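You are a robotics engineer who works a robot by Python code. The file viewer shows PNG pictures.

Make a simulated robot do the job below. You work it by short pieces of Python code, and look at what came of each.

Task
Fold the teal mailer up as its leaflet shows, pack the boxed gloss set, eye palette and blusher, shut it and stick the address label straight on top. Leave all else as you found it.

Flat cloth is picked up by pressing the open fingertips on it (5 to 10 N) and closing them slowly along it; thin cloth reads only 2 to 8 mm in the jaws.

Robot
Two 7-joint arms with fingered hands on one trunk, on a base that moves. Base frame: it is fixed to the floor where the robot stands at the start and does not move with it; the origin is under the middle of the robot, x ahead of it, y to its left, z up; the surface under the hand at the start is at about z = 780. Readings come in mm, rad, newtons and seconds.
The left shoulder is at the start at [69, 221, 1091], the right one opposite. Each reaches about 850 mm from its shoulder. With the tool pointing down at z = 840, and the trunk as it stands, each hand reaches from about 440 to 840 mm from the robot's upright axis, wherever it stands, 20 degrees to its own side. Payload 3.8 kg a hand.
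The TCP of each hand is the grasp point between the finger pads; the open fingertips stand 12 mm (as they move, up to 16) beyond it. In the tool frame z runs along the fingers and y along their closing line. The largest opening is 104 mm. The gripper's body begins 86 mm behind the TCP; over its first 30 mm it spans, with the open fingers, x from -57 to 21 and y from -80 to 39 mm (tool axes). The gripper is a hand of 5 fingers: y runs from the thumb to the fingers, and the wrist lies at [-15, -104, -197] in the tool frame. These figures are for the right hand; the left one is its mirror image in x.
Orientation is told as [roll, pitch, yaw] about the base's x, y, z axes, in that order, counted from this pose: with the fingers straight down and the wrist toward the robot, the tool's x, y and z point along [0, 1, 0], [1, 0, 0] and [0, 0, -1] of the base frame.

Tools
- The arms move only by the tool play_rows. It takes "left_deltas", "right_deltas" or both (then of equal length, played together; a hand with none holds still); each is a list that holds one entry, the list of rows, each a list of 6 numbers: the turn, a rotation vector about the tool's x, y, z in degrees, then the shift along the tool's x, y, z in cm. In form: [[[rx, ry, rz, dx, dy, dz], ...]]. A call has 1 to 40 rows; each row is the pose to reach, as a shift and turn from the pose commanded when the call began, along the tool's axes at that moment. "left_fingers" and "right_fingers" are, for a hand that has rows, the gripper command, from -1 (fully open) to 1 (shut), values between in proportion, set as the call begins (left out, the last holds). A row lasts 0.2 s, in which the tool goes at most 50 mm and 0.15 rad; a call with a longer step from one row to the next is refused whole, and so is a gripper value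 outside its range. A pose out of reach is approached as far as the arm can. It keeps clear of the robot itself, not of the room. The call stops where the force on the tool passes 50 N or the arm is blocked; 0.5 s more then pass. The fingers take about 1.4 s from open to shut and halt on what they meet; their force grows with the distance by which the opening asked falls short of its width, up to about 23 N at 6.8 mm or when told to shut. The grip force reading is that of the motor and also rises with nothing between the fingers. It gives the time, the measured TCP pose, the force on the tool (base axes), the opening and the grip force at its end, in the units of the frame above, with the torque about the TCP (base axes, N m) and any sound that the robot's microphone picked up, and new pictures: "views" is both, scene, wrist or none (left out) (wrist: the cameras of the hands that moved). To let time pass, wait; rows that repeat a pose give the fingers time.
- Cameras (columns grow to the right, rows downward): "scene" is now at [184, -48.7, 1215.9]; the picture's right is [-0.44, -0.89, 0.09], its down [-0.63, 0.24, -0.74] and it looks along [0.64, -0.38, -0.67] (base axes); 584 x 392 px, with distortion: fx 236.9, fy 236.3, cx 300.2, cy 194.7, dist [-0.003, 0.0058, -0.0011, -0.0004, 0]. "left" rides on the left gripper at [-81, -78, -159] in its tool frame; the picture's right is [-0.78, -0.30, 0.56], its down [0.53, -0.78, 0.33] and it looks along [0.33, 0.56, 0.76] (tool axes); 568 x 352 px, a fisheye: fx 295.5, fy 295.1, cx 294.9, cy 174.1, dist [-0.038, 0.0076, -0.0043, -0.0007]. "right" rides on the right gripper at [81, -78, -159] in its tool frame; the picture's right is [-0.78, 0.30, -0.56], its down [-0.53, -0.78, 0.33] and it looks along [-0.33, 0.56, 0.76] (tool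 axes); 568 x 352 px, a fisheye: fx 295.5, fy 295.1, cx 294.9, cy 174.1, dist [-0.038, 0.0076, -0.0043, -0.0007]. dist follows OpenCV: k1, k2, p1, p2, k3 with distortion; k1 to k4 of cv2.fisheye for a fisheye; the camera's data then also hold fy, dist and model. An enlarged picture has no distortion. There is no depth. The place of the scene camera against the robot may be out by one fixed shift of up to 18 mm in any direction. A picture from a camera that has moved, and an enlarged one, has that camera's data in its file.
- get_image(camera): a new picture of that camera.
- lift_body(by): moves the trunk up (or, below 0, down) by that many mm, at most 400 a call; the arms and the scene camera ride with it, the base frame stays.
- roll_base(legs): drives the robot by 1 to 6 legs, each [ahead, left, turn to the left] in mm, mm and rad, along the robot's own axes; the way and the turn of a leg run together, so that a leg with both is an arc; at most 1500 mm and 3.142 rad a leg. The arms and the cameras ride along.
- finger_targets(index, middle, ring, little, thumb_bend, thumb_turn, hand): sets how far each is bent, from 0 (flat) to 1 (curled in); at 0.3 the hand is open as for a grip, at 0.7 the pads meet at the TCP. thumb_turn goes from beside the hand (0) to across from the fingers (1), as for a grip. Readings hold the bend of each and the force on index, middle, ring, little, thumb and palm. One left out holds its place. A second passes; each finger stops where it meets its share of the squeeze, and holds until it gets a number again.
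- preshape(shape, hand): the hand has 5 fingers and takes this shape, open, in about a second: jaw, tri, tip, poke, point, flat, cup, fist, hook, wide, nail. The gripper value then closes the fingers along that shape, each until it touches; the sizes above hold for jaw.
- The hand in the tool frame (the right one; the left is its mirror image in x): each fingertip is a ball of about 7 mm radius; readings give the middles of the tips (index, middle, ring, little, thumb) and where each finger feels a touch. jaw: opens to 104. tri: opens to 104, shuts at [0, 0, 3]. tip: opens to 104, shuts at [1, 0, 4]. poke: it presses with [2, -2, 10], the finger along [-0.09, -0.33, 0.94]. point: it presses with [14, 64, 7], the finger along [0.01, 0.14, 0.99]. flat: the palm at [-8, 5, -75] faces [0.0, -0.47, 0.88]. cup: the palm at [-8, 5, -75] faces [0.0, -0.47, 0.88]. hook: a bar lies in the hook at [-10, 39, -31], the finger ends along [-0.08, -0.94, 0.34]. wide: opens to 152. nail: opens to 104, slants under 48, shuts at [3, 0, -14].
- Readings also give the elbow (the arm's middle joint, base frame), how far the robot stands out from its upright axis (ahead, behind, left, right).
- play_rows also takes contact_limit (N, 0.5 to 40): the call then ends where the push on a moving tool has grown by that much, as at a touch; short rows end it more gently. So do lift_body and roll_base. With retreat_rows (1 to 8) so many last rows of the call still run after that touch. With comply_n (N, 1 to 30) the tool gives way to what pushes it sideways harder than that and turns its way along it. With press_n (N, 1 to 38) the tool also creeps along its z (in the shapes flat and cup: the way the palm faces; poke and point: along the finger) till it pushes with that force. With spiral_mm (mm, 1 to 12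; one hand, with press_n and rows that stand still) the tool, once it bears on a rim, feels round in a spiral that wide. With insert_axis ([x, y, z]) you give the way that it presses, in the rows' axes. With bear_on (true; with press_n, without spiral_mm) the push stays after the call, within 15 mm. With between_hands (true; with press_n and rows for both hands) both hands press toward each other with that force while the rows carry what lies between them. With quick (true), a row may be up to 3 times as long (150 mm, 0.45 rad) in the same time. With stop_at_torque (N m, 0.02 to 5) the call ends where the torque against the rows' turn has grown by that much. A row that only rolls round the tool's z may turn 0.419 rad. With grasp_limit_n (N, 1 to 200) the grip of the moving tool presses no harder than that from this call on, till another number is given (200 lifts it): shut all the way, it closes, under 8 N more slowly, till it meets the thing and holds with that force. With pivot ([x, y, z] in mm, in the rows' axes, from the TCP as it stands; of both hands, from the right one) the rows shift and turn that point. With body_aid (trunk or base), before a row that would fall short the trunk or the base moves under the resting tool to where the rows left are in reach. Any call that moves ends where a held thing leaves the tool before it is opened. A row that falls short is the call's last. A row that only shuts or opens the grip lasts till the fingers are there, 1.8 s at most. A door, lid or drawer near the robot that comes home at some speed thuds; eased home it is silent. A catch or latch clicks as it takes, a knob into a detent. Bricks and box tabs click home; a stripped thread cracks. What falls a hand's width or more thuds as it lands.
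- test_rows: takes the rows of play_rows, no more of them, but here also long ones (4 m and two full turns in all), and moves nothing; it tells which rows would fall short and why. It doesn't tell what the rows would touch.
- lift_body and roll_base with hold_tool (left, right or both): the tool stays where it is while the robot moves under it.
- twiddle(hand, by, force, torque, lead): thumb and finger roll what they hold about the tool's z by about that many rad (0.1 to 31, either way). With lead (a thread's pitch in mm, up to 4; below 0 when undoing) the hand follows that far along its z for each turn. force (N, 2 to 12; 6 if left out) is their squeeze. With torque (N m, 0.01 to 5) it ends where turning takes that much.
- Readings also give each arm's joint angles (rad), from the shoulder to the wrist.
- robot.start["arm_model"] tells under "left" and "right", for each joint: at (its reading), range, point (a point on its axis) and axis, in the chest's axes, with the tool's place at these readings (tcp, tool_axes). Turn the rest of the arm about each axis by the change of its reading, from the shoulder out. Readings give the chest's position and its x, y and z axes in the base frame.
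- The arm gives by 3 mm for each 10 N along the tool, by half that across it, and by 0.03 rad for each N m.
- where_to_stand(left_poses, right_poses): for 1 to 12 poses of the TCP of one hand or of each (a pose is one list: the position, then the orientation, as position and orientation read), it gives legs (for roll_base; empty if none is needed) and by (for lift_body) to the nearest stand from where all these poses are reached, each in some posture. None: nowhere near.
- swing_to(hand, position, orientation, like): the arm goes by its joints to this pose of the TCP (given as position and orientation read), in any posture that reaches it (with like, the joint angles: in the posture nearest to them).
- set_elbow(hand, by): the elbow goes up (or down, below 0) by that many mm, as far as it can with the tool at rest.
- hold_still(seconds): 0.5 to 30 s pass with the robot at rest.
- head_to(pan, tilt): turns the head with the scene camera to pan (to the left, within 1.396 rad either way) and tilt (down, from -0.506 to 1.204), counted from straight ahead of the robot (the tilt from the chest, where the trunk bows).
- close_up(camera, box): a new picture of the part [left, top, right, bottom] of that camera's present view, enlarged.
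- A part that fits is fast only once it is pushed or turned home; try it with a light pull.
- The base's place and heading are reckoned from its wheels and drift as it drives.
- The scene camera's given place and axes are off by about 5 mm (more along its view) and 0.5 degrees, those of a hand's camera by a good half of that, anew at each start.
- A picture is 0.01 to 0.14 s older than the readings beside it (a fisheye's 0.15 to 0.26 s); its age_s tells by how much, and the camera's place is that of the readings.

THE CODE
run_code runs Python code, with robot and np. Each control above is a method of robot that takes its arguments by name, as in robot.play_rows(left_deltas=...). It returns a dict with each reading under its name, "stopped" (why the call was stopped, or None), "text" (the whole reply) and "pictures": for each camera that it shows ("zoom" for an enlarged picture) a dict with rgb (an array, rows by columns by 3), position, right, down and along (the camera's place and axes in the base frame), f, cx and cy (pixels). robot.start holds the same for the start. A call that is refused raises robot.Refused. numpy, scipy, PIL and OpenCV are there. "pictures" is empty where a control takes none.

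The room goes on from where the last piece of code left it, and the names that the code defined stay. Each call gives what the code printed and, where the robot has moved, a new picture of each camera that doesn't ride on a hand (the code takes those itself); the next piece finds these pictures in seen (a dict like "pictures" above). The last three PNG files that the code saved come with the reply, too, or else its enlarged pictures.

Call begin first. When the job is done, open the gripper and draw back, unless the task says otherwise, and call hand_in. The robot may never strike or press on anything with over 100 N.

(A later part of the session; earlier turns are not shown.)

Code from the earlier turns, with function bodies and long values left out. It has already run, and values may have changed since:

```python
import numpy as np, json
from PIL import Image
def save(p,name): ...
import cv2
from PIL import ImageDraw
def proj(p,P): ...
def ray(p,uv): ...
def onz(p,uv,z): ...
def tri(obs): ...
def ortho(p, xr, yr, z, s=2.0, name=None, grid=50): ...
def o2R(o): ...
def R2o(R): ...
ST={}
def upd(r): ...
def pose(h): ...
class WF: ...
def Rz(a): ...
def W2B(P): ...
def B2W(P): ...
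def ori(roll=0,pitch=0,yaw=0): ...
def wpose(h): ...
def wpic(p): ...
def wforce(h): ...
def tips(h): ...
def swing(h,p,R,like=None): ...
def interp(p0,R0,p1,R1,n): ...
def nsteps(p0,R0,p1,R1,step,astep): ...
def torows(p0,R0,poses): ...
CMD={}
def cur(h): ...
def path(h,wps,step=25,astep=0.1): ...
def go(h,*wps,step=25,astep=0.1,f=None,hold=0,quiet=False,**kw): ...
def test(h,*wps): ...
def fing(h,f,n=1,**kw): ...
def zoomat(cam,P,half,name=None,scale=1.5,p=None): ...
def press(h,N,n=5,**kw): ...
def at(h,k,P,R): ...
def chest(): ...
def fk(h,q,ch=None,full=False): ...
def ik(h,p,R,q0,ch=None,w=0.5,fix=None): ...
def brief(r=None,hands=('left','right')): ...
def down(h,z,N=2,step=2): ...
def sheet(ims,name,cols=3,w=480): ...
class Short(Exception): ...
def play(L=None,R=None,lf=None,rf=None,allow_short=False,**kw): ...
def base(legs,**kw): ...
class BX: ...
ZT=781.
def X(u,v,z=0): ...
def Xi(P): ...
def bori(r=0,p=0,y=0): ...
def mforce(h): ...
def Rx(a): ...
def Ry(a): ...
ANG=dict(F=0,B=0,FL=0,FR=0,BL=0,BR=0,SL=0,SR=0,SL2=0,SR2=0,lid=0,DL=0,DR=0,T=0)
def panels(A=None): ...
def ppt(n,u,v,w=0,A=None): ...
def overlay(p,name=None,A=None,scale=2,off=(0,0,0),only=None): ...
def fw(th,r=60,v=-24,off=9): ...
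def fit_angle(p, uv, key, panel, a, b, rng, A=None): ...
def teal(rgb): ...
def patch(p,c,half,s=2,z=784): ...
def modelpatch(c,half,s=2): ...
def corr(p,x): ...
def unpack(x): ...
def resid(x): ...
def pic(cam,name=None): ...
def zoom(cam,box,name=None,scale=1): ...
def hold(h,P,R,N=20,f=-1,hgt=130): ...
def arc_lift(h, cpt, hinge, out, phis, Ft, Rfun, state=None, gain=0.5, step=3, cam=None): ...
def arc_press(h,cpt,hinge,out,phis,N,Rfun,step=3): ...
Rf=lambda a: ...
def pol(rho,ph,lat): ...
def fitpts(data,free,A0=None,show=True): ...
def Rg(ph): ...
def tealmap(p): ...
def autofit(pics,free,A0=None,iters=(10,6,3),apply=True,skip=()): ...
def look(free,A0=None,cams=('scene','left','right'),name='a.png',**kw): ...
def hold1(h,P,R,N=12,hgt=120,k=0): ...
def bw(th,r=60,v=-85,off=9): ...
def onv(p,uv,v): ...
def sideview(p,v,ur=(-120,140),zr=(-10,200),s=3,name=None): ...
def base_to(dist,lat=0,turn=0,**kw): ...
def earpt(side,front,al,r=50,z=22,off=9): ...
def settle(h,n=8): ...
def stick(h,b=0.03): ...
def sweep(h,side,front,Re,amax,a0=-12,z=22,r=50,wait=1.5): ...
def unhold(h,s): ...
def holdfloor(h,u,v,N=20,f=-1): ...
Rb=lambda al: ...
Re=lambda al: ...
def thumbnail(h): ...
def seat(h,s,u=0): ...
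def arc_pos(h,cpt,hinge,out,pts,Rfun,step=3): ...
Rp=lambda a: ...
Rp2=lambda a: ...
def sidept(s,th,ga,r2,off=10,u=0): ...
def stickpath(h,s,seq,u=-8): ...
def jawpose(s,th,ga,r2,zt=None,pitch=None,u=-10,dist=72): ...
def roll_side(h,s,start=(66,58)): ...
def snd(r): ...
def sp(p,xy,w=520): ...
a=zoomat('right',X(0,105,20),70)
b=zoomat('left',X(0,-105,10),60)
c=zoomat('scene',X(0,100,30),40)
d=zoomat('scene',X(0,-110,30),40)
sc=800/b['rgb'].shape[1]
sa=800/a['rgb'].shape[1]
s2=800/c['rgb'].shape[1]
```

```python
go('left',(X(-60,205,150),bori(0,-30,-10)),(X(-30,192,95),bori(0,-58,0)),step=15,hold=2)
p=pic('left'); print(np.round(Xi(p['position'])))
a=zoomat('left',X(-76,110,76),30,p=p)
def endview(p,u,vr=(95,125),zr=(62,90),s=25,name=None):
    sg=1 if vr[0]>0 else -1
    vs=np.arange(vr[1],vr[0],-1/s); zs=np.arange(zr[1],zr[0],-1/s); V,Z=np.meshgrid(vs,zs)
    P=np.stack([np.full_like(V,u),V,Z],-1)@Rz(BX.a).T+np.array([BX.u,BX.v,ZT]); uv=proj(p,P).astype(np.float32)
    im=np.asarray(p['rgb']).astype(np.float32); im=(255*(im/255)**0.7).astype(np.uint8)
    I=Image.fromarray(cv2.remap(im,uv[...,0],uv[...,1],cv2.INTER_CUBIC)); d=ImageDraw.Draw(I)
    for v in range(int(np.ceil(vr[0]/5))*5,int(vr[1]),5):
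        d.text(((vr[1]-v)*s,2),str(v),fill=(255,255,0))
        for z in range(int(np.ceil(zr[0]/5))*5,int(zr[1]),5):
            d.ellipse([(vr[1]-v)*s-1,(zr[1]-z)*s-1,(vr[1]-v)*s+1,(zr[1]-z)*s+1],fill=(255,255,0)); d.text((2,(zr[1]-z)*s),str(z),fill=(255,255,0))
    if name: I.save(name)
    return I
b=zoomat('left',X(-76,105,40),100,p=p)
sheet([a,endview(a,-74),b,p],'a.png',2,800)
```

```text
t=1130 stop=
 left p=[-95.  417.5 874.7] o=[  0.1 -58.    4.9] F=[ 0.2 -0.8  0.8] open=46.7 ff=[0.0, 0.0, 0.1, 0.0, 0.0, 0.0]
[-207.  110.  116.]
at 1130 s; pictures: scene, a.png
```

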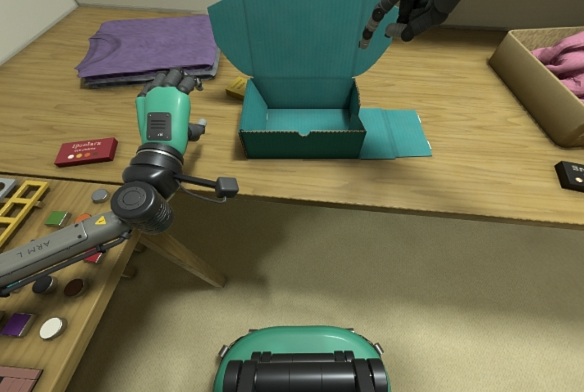

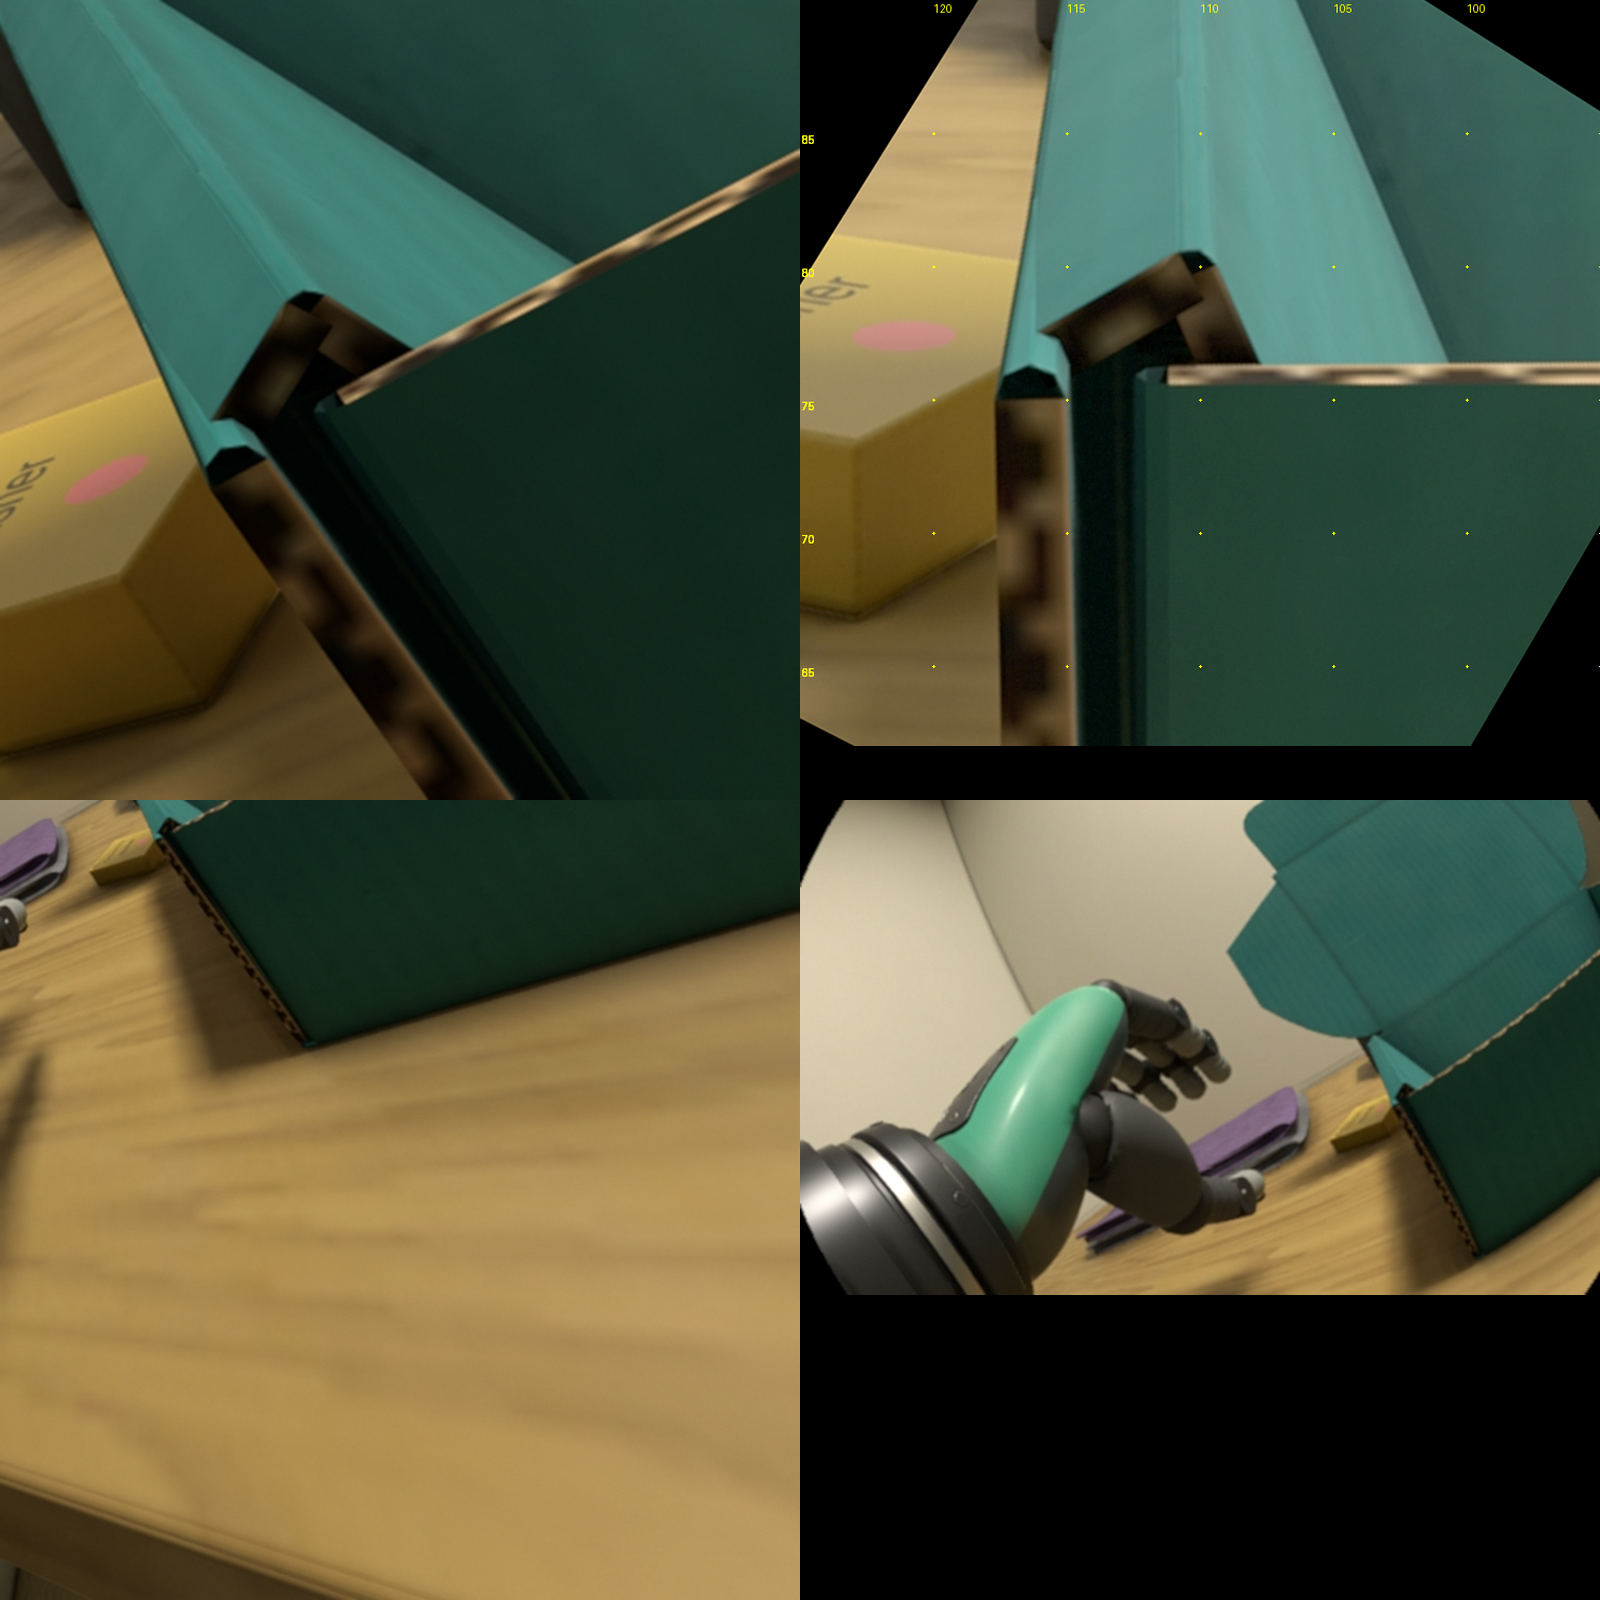

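```python
_upd0=upd
SND=[]
def upd(r):
    s_=snd(r) if 'text' in r else []
    if s_: SND.append((r.get('clock'),s_)); print('SOUND',r.get('clock'),s_)
    return _upd0(r)
go('left',(X(-60,215,150),bori(0,-30,-20)),(X(-45,200,150),bori(0,8,-75)),step=15,quiet=True)
upd(robot.preshape(shape='point',hand='left')); settle('left'); print(ST['left_fingertips'])
stick('right')
RL=bori(0,8,-80)
go('left',at('left',0,X(-30,109.5,110),RL),step=15,hold=2)
RR=bori(0,0,88)
go('right',at('right',0,X(-15,-60,140),RR),at('right',0,X(-15,30,130),RR),step=20,hold=2)
a=zoomat('scene',X(-30,109,90),30); b=zoomat('right',X(-30,109,80),70); c=zoomat('left',X(-30,109,85),50)
ps=look(['u','v','a'],A0={'SL2':(61,95)},name=None,apply=False)
sheet([a,b,c,pic('right')],'a.png',2,800)
```

```text
[[-12.7, 62.8, -0.9], [9.1, -7.9, -57.5], [24.2, -10.0, -61.2], [37.1, -9.3, -67.5], [-16.8, 31.5, -27.1]]
stick [9.8, 81.1, -8.9]
t=1145 stop=
 left p=[-90.4 398.1 897.4] o=[  0.    7.8 -75. ] F=[-0.   0.2  0.3] open=96.2 ff=[0.0, 0.0, 0.1, 0.0, 0.0, 0.1]
t=1148 stop=
 right p=[-53.3 176.9 903.7] o=[ 0.2  0.2 92.6] F=[ 0.5 -0.7 -0.4] open=38.5 ff=[0.0, 0.0, 0.0, 0.0, 0.0, 0.0]
fit {'u': '-48.2(0.4)', 'v': '230.4(0.3)', 'a': '4.6(0.1)'} n 170 med 0.57
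at 1148 s; pictures: scene, a.png
```

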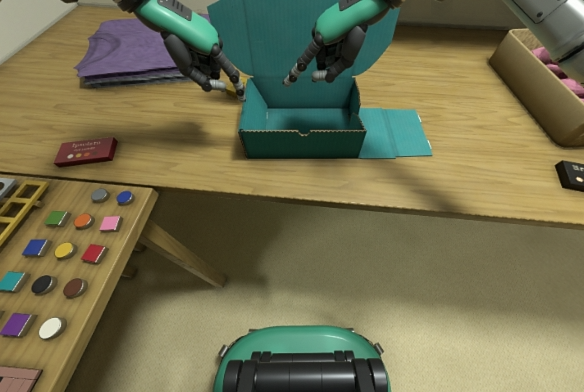

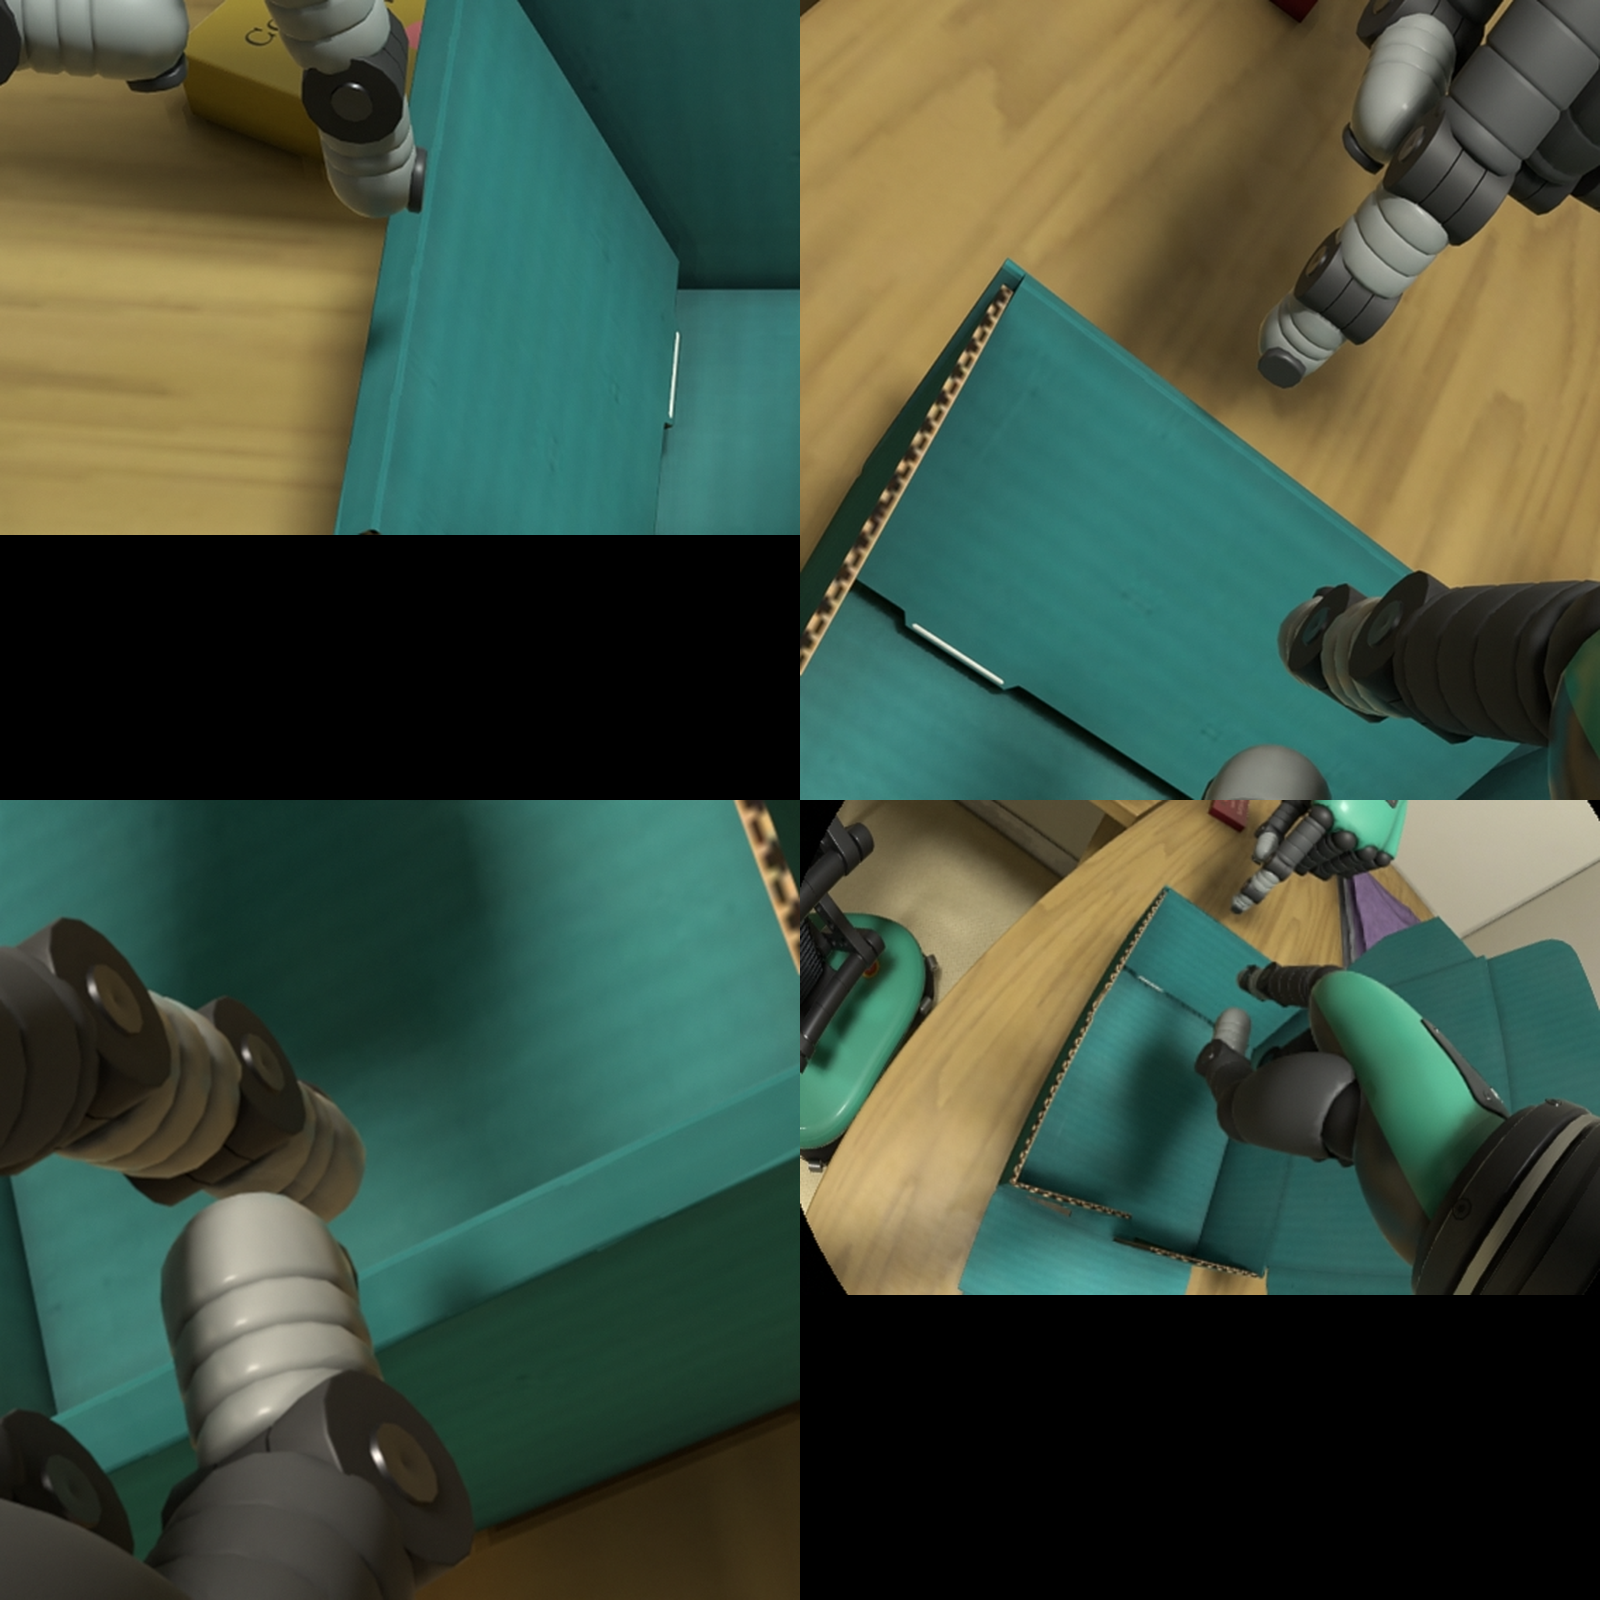

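```python
print(ST['right_fingertips'][0],ST['left_fingertips'][0])
go('left',at('left',0,X(-30,109.3,96),RL),step=6,hold=2,quiet=True)
p=cur('left')[0].copy(); p[2]-=16; go('left',p,step=1.5,contact_limit=2,quiet=True)
print('touch',np.round(Xi(tips('left')[0]),1))
press('left',12,bear_on=True); print(np.round(Xi(tips('left')[0]),1))
go('right',at('right',0,X(-10,55,60),RR),at('right',0,X(-10,65,30),RR),step=10,hold=2)
ims=[zoomat('right',X(-40,100,8),50)]
for v in [80,88,93,96,98,100]:
    go('right',at('right',0,X(-10,v,26),RR),step=3,hold=3,quiet=True)
    print(v,np.round(Xi(tips('right')[0]),1),mforce('right'),ST['right_finger forces'][0],'L',np.round(Xi(tips('left')[0]),1),mforce('left'))
    if abs(mforce('right')[1])>4: break
ims.append(zoomat('right',X(-40,100,8),50)); ims.append(zoomat('scene',X(-74,109,76),14)); ims.append(zoomat('scene',X(30,105,5),20))
sheet(ims,'a.png',2,800)
```

```text
[9.8, 81.1, -8.9] [-12.7, 62.8, -0.9]
t=1151 stop=stopped in row 9 (left hand): the force on the tool changed by as much as was asked; the commanded pose now li
 left p=[-90.1 398.5 874.5] o=[ -0.2   7.6 -74.9] F=[ 0.3 -0.5  1.8] open=0.0 ff=[1.4, 0.0, 0.0, 0.0, 0.0, 0.0]
touch [-29.5 108.9  85.9]
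t=1153 stop=
 left p=[-90.3 399.2 860.4] o=[ -0.1   7.7 -75. ] F=[ 0.1 -1.2 -0.1] open=96.1 ff=[0.8, 0.0, 0.0, 0.0, 0.1, 0.1]
[-30.1 111.9  70.2]
t=1156 stop=
 right p=[-51.9 212.4 801.1] o=[ 0.2  0.3 92.7] F=[ 0.1  0.3 -0.3] open=38.3 ff=[0.1, 0.0, 0.1, 0.0, 0.1, 0.0]
80 [-11.7  80.9  25.4] [ 0.27 -0.   -0.28] 0.1 L [-30.6 111.2  56.5] [ 0.23 -0.23  0.19]
88 [-12.3  88.2  27.7] [-0.17  0.17  0.  ] 0.1 L [-30.6 111.2  56.5] [0.02 0.1  0.43]
93 [-8.8 91.5 24. ] [-0.05  0.29 -0.22] 0.0 L [-30.6 111.2  56.5] [ 0.42 -0.05  0.23]
96 [-11.3  96.1  25.6] [ 0.25 -0.31 -0.11] 0.1 L [-30.6 111.3  56.5] [-0.07 -0.02 -0.18]
98 [-11.9  98.   26.3] [ 0.37 -0.74 -0.21] 0.4 L [-30.6 111.3  56.5] [-0.03  0.28  0.21]
100 [-11.9  99.9  24.9] [ 0.17 -0.58 -0.17] 0.2 L [-30.6 111.3  56.5] [-0.08  0.16  0.03]
at 1165 s; pictures: scene, a.png
```

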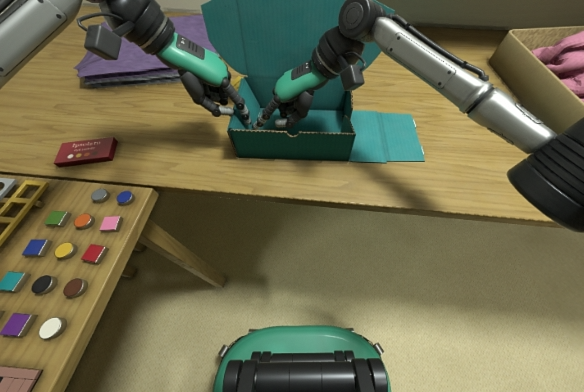

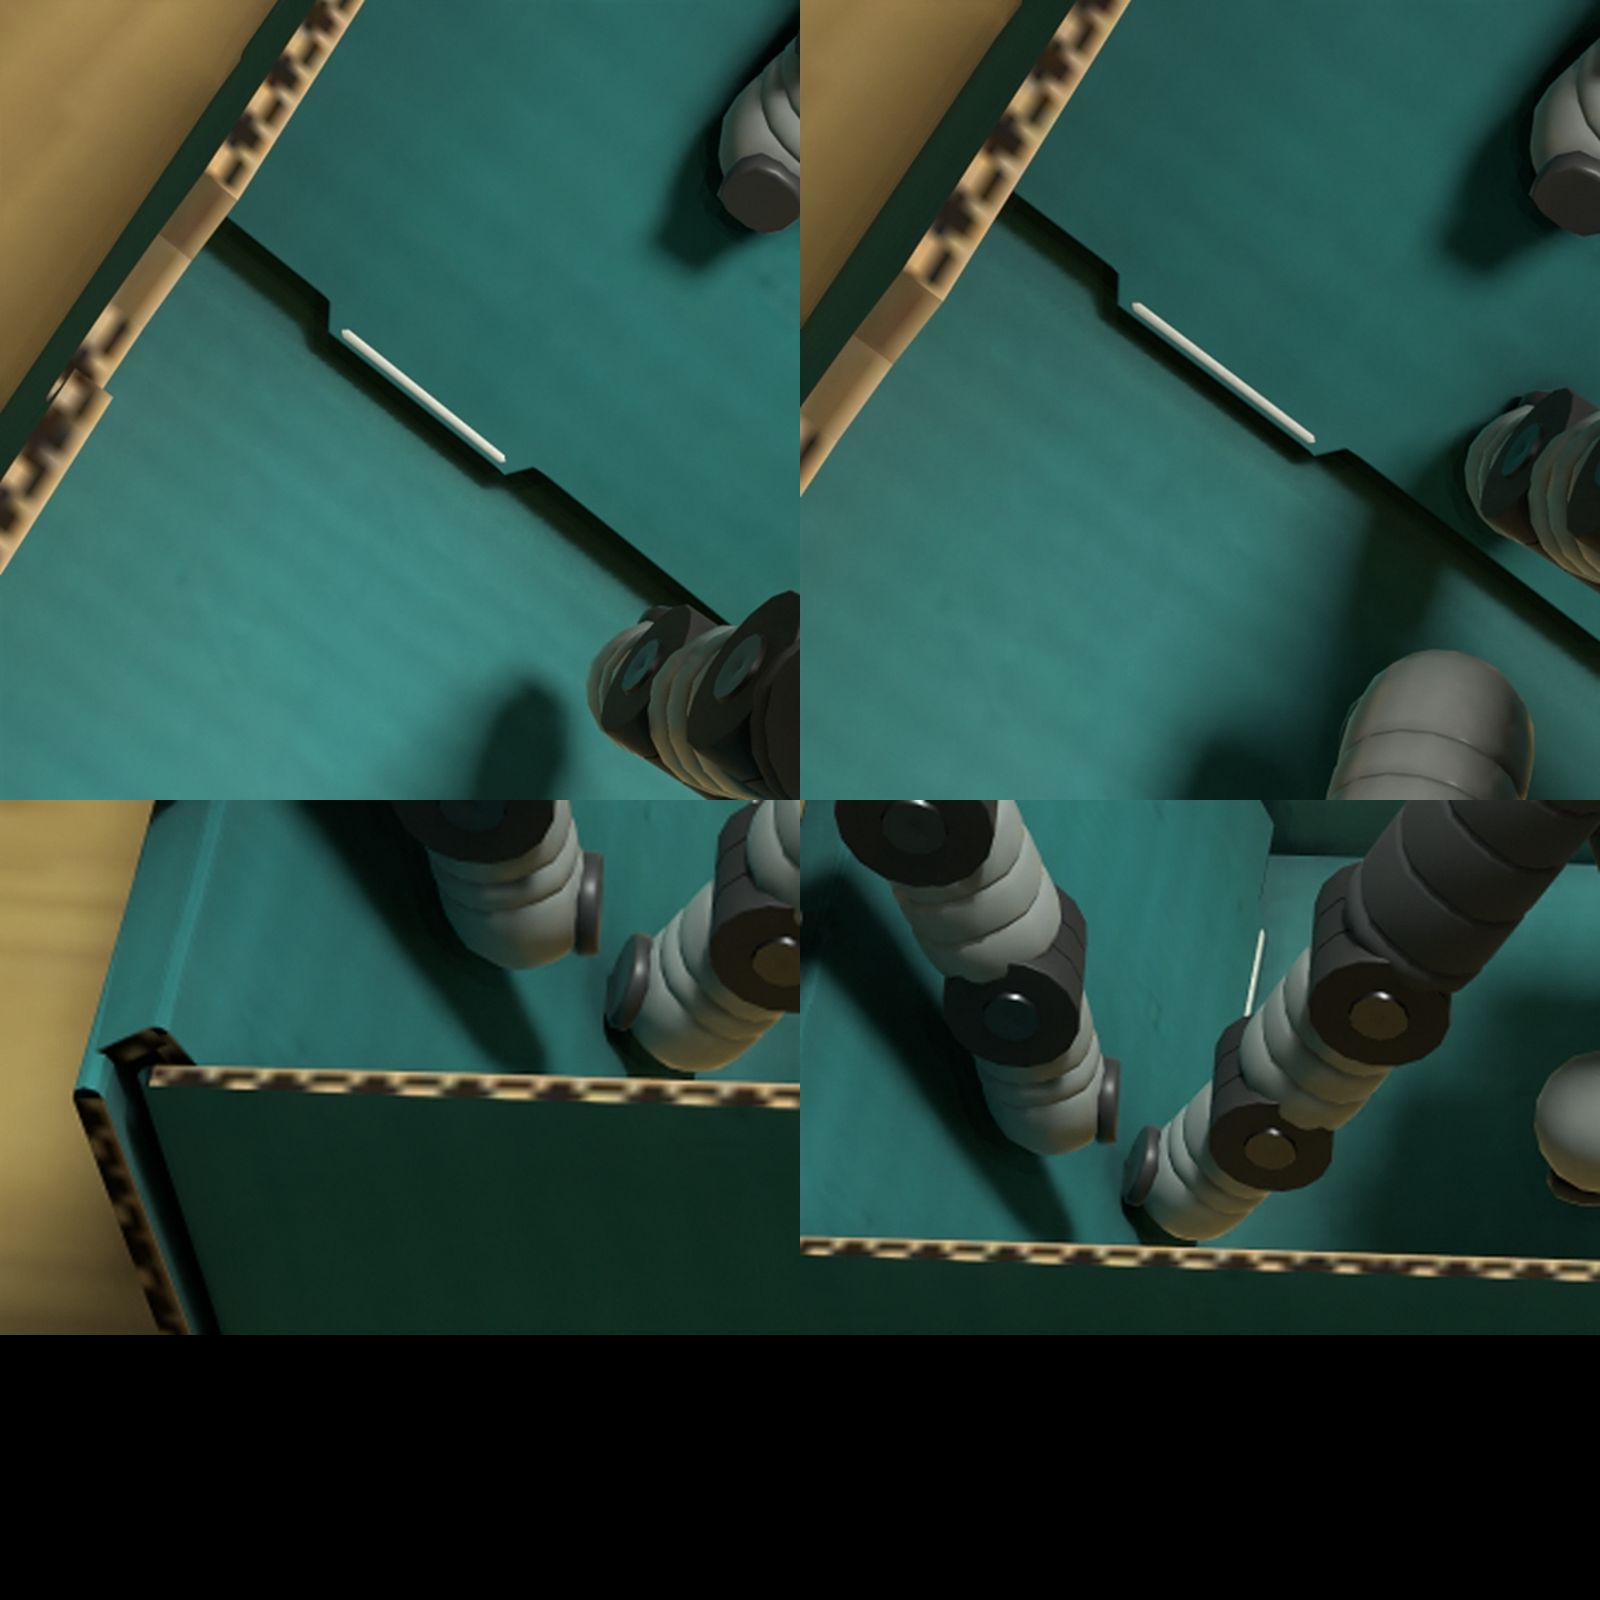

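```python
obs=[(a,np.array((372,172))*a['rgb'].shape[1]/800),(b,np.array((1293-800,342))*b['rgb'].shape[1]/800),(c,np.array((305,1160-800))*c['rgb'].shape[1]/800)]
P,res=tri(obs); print('finger',np.round(Xi(P),1),np.round(res,1))
for (p_,uv) in obs: print(np.round(Xi(onz(p_,uv,ZT+110)),1), np.round(proj(p_,X(-30,109.5,110))*800/p_['rgb'].shape[1]))
for p_,uvs in [(a,[(378,500),(398,340),(430,120)]),(b,[(1026-800,278),(1200-800,412),(1390-800,566)]),(c,[(790,1082-800),(500,1222-800),(100,1405-800)])]:
    print('ridge',[np.round(Xi(onz(p_,np.array(uv)*p_['rgb'].shape[1]/800,ZT+81)),1).tolist() for uv in uvs])
CMD.clear()
p0,R0=cur('right'); go('right',p0+X(0,-25,0)-X(0,0,0),at('right',0,X(-15,20,130),RR),step=10,quiet=True)
p0,R0=cur('left'); go('left',p0+X(0,-4,10)-X(0,0,0),p0+X(0,-4,60)-X(0,0,0),step=8,quiet=True)
BX.v+=18; BX.u-=5; BX.a-=np.radians(2)
ps=look(['u','v','a'],A0={'SL2':(61,95)},name='a.png',iters=(14,10,6,3))
```

```text
finger [-29.9 110.7 108.1] [1.  1.3 1.4]
[-32.2 109.  110. ] [370. 162.]
[-29.5 109.8 110. ] [491. 341.]
[-32.3 112.8 110. ] [279. 340.]
ridge [[-69.5, 109.4, 81.0], [-34.3, 110.6, 81.0], [19.3, 111.7, 81.0]]
ridge [[-74.1, 112.3, 81.0], [-32.0, 112.7, 81.0], [19.9, 111.2, 81.0]]
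ridge [[-72.4, 113.0, 81.0], [-38.6, 113.7, 81.0], [14.6, 113.5, 81.0]]
fit {'u': '-49.1(0.4)', 'v': '247.1(0.3)', 'a': '1.3(0.1)'} n 211 med 0.67
at 1170 s; pictures: scene, a.png
```

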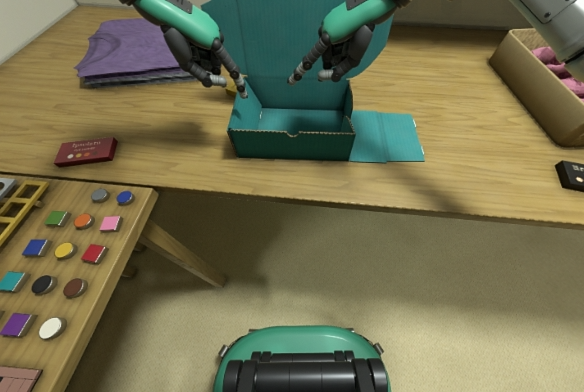

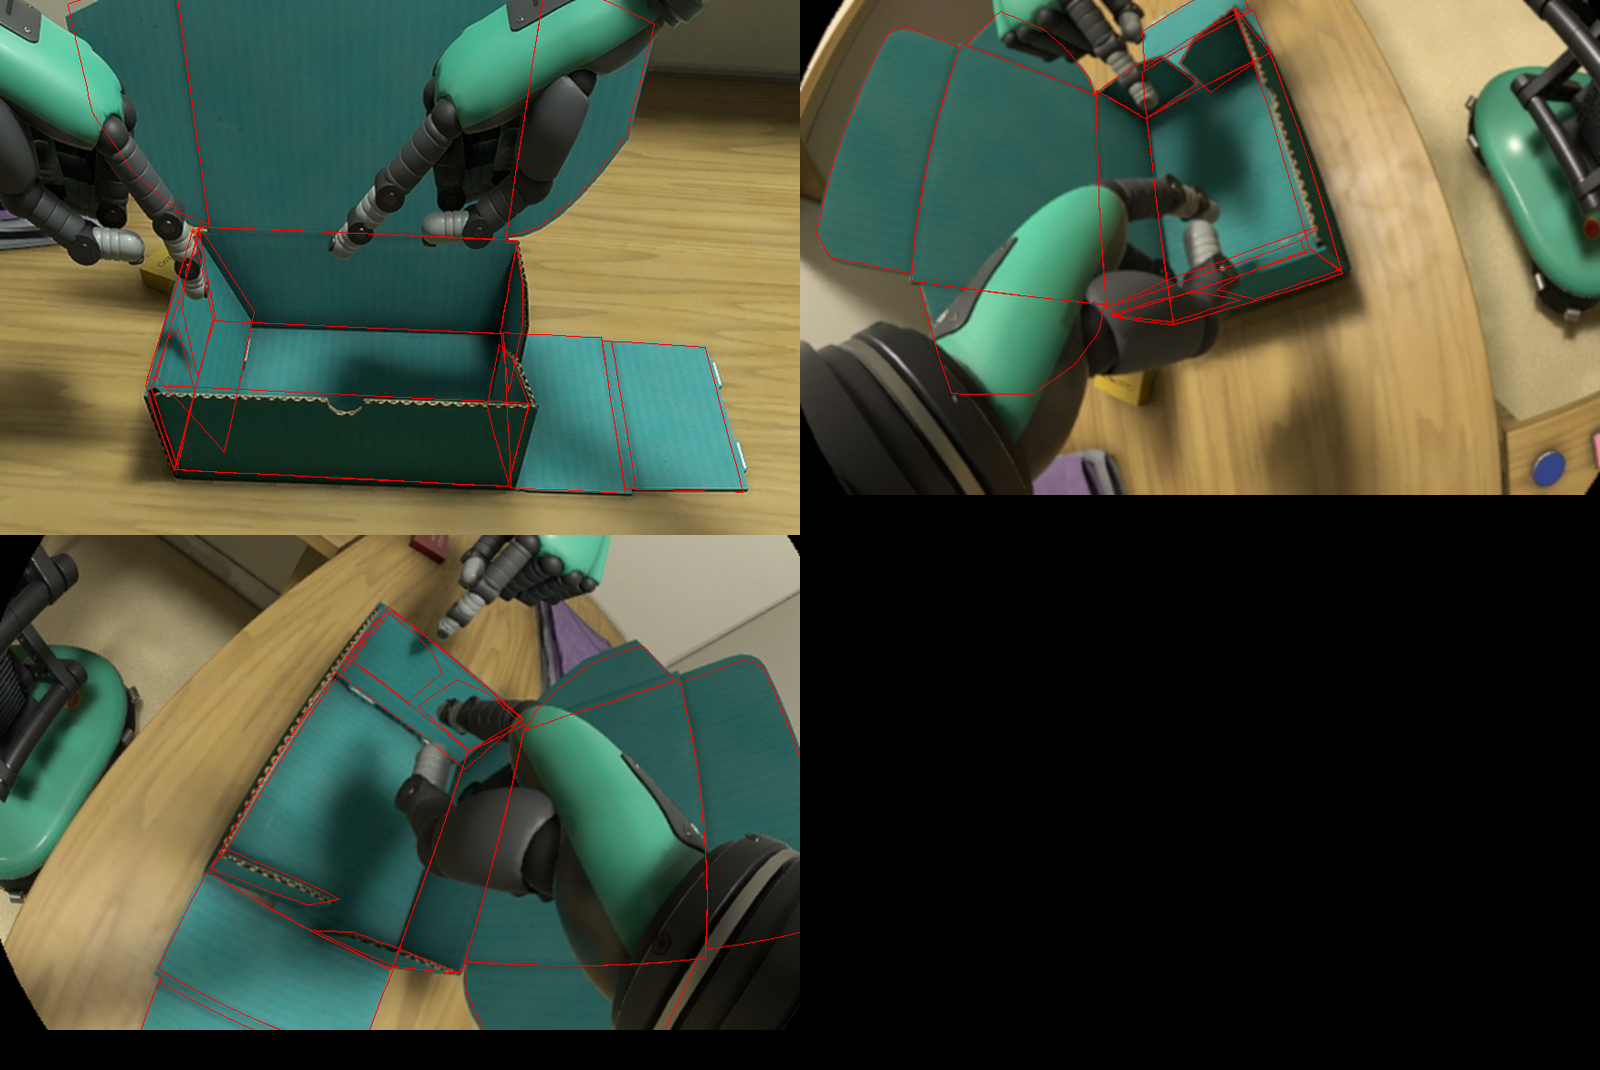

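```python
import io,contextlib,re
def mfit(ps,free=('u','v','a'),A0=None,starts=((0,0,0),(-7,0,0),(7,0,0),(0,6,0),(0,-6,0),(0,0,3),(0,0,-3),(-7,0,2),(-7,0,-2)),**kw):
    b0=(BX.u,BX.v,BX.a); res=[]; an0=dict(ANG)
    for du,dv,da in starts:
        BX.u,BX.v,BX.a=b0[0]+du,b0[1]+dv,b0[2]+np.radians(da); ANG.update(an0)
        f=io.StringIO()
        try:
            with contextlib.redirect_stdout(f): A=autofit(ps,list(free),A0,iters=(10,6,3,2),**kw)
        except Exception as e: continue
        t=f.getvalue(); n=int(re.search(r' n (\d+)',t).group(1)); m=float(re.search(r'med ([\d.]+)',t).group(1))
        res.append((n/(1+m),(BX.u,BX.v,BX.a),dict(ANG),t.strip()))
    res.sort(key=lambda x:-x[0]); BX.u,BX.v,BX.a=res[0][1]; ANG.update(res[0][2])
    for r_ in res[:3]: print(round(r_[0]),r_[3])
def look2(free=('u','v','a'),A0=None,cams=('scene','left','right'),name='a.png',**kw):
    ps=look(None,A0,cams,None); mfit(ps,free,A0,**kw)
    if name: sheet([overlay(p,None,dict(ANG,**{k:v for k,v in (A0 or {}).items() if k not in free}),1.5) for p in ps],name,2,800)
    return ps
ANG['SL2']=(61,95); ANG['SL']=88.5
go('right',(X(-40,-150,180),bori(0,-10,75)),step=20,quiet=True)
go('left',(X(-30,200,190),bori(0,-28,-80)),step=20,quiet=True)
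upd(robot.preshape(shape='flat',hand='left')); settle('left'); print(ST['left_fingertips'],ST['left_bend'])
ps=look2(('u','v','a','B','lid'))
RP=bori(0,-28,-90); palmL=np.array([8,5,-75.])
test('left',(X(-5,112,150)-RP@palmL,RP),(X(-5,112,78)-RP@palmL,RP))
```

```text
[[-11.5, 96.3, -25.0], [10.6, 105.7, -19.9], [33.1, 97.9, -24.0], [54.6, 76.4, -35.9], [-40.5, 56.9, -46.6]] [0.0, 0.0, 0.0, 0.0, 0.32, 0.0]
154 fit {'u': '-55.4(0.6)', 'v': '245.0(0.3)', 'a': '2.9(0.2)', 'B': '84.8(1.2)', 'lid': '-6.5(1.5)'} n 212 med 0.38
154 fit {'u': '-55.4(0.6)', 'v': '245.0(0.3)', 'a': '2.9(0.2)', 'B': '84.7(1.2)', 'lid': '-6.4(1.5)'} n 212 med 0.38
154 fit {'u': '-55.4(0.6)', 'v': '245.0(0.3)', 'a': '2.9(0.2)', 'B': '84.8(1.2)', 'lid': '-6.5(1.5)'} n 212 med 0.38
every row is in reach
left fingertips at the last pose, as now bent (base frame): [[640.0, 24.0, 857.0], [659.0, 8.0, 856.0], [683.0, 13.0, 857.0], [709.0, 33.0, 857.0], [620.0, 74.0, 858.0]]
at 1178 s; pictures: scene, a.png
```

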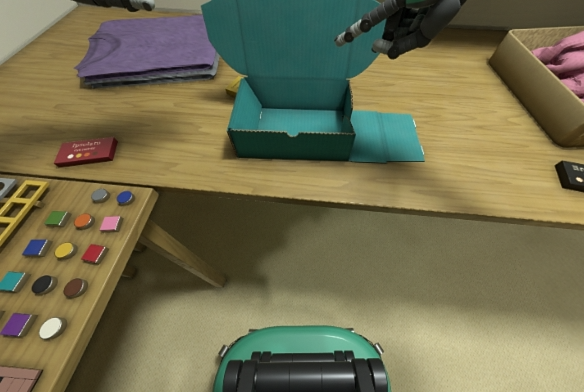

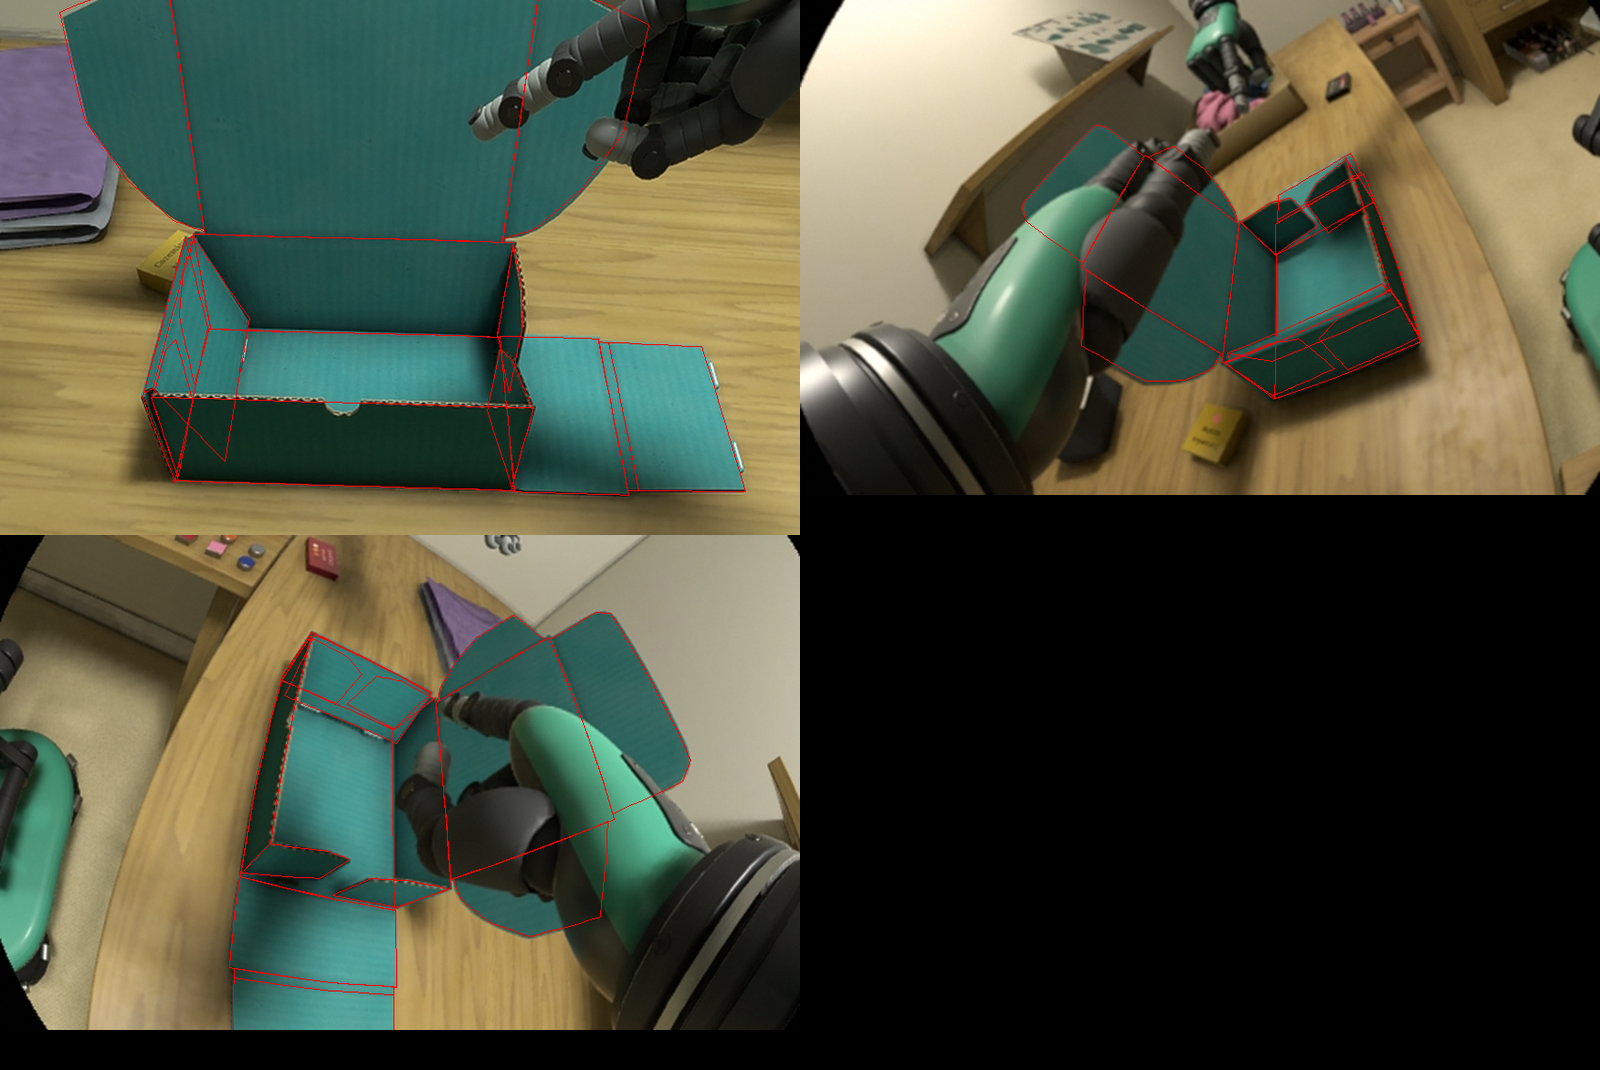

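```python
RP=bori(0,-28,-90)
go('left',(X(-8,112,150)-RP@palmL,RP),(X(-8,112,105)-RP@palmL,RP),step=12,hold=2,quiet=True)
go('right',(X(5,-110,125),bori(0,-45,90)),step=15,hold=1,quiet=True)
r=go('left',(X(-8,112,76)-RP@palmL,RP),step=1.5,contact_limit=2.5)
p0,R0=wpose('left'); print('palm',np.round(Xi(p0+R0@palmL),1),ST['left_touch'])
a=zoomat('scene',X(-30,109,70),45); b=zoomat('right',X(-10,109,50),70); c=zoomat('left',X(-30,109,80),100)
sheet([a,b,c,pic('right')],'a.png',2,800)
```

```text
t=1188 stop=stopped in row 13 (left hand): the force on the tool changed by as much as was asked; the commanded pose now l
 left p=[-76.3 325.4 800.2] o=[ -0.2 -27.9 -87. ] F=[ 1.1 -1.4  1.3] open=95.9 ff=[0.1, 0.0, 0.0, 0.0, 2.0, 0.0]
palm [ -8.7 112.1  87.8] [None, None, None, None, [-23.4, -0.5, -67.8]]
at 1189 s; pictures: scene, a.png
```

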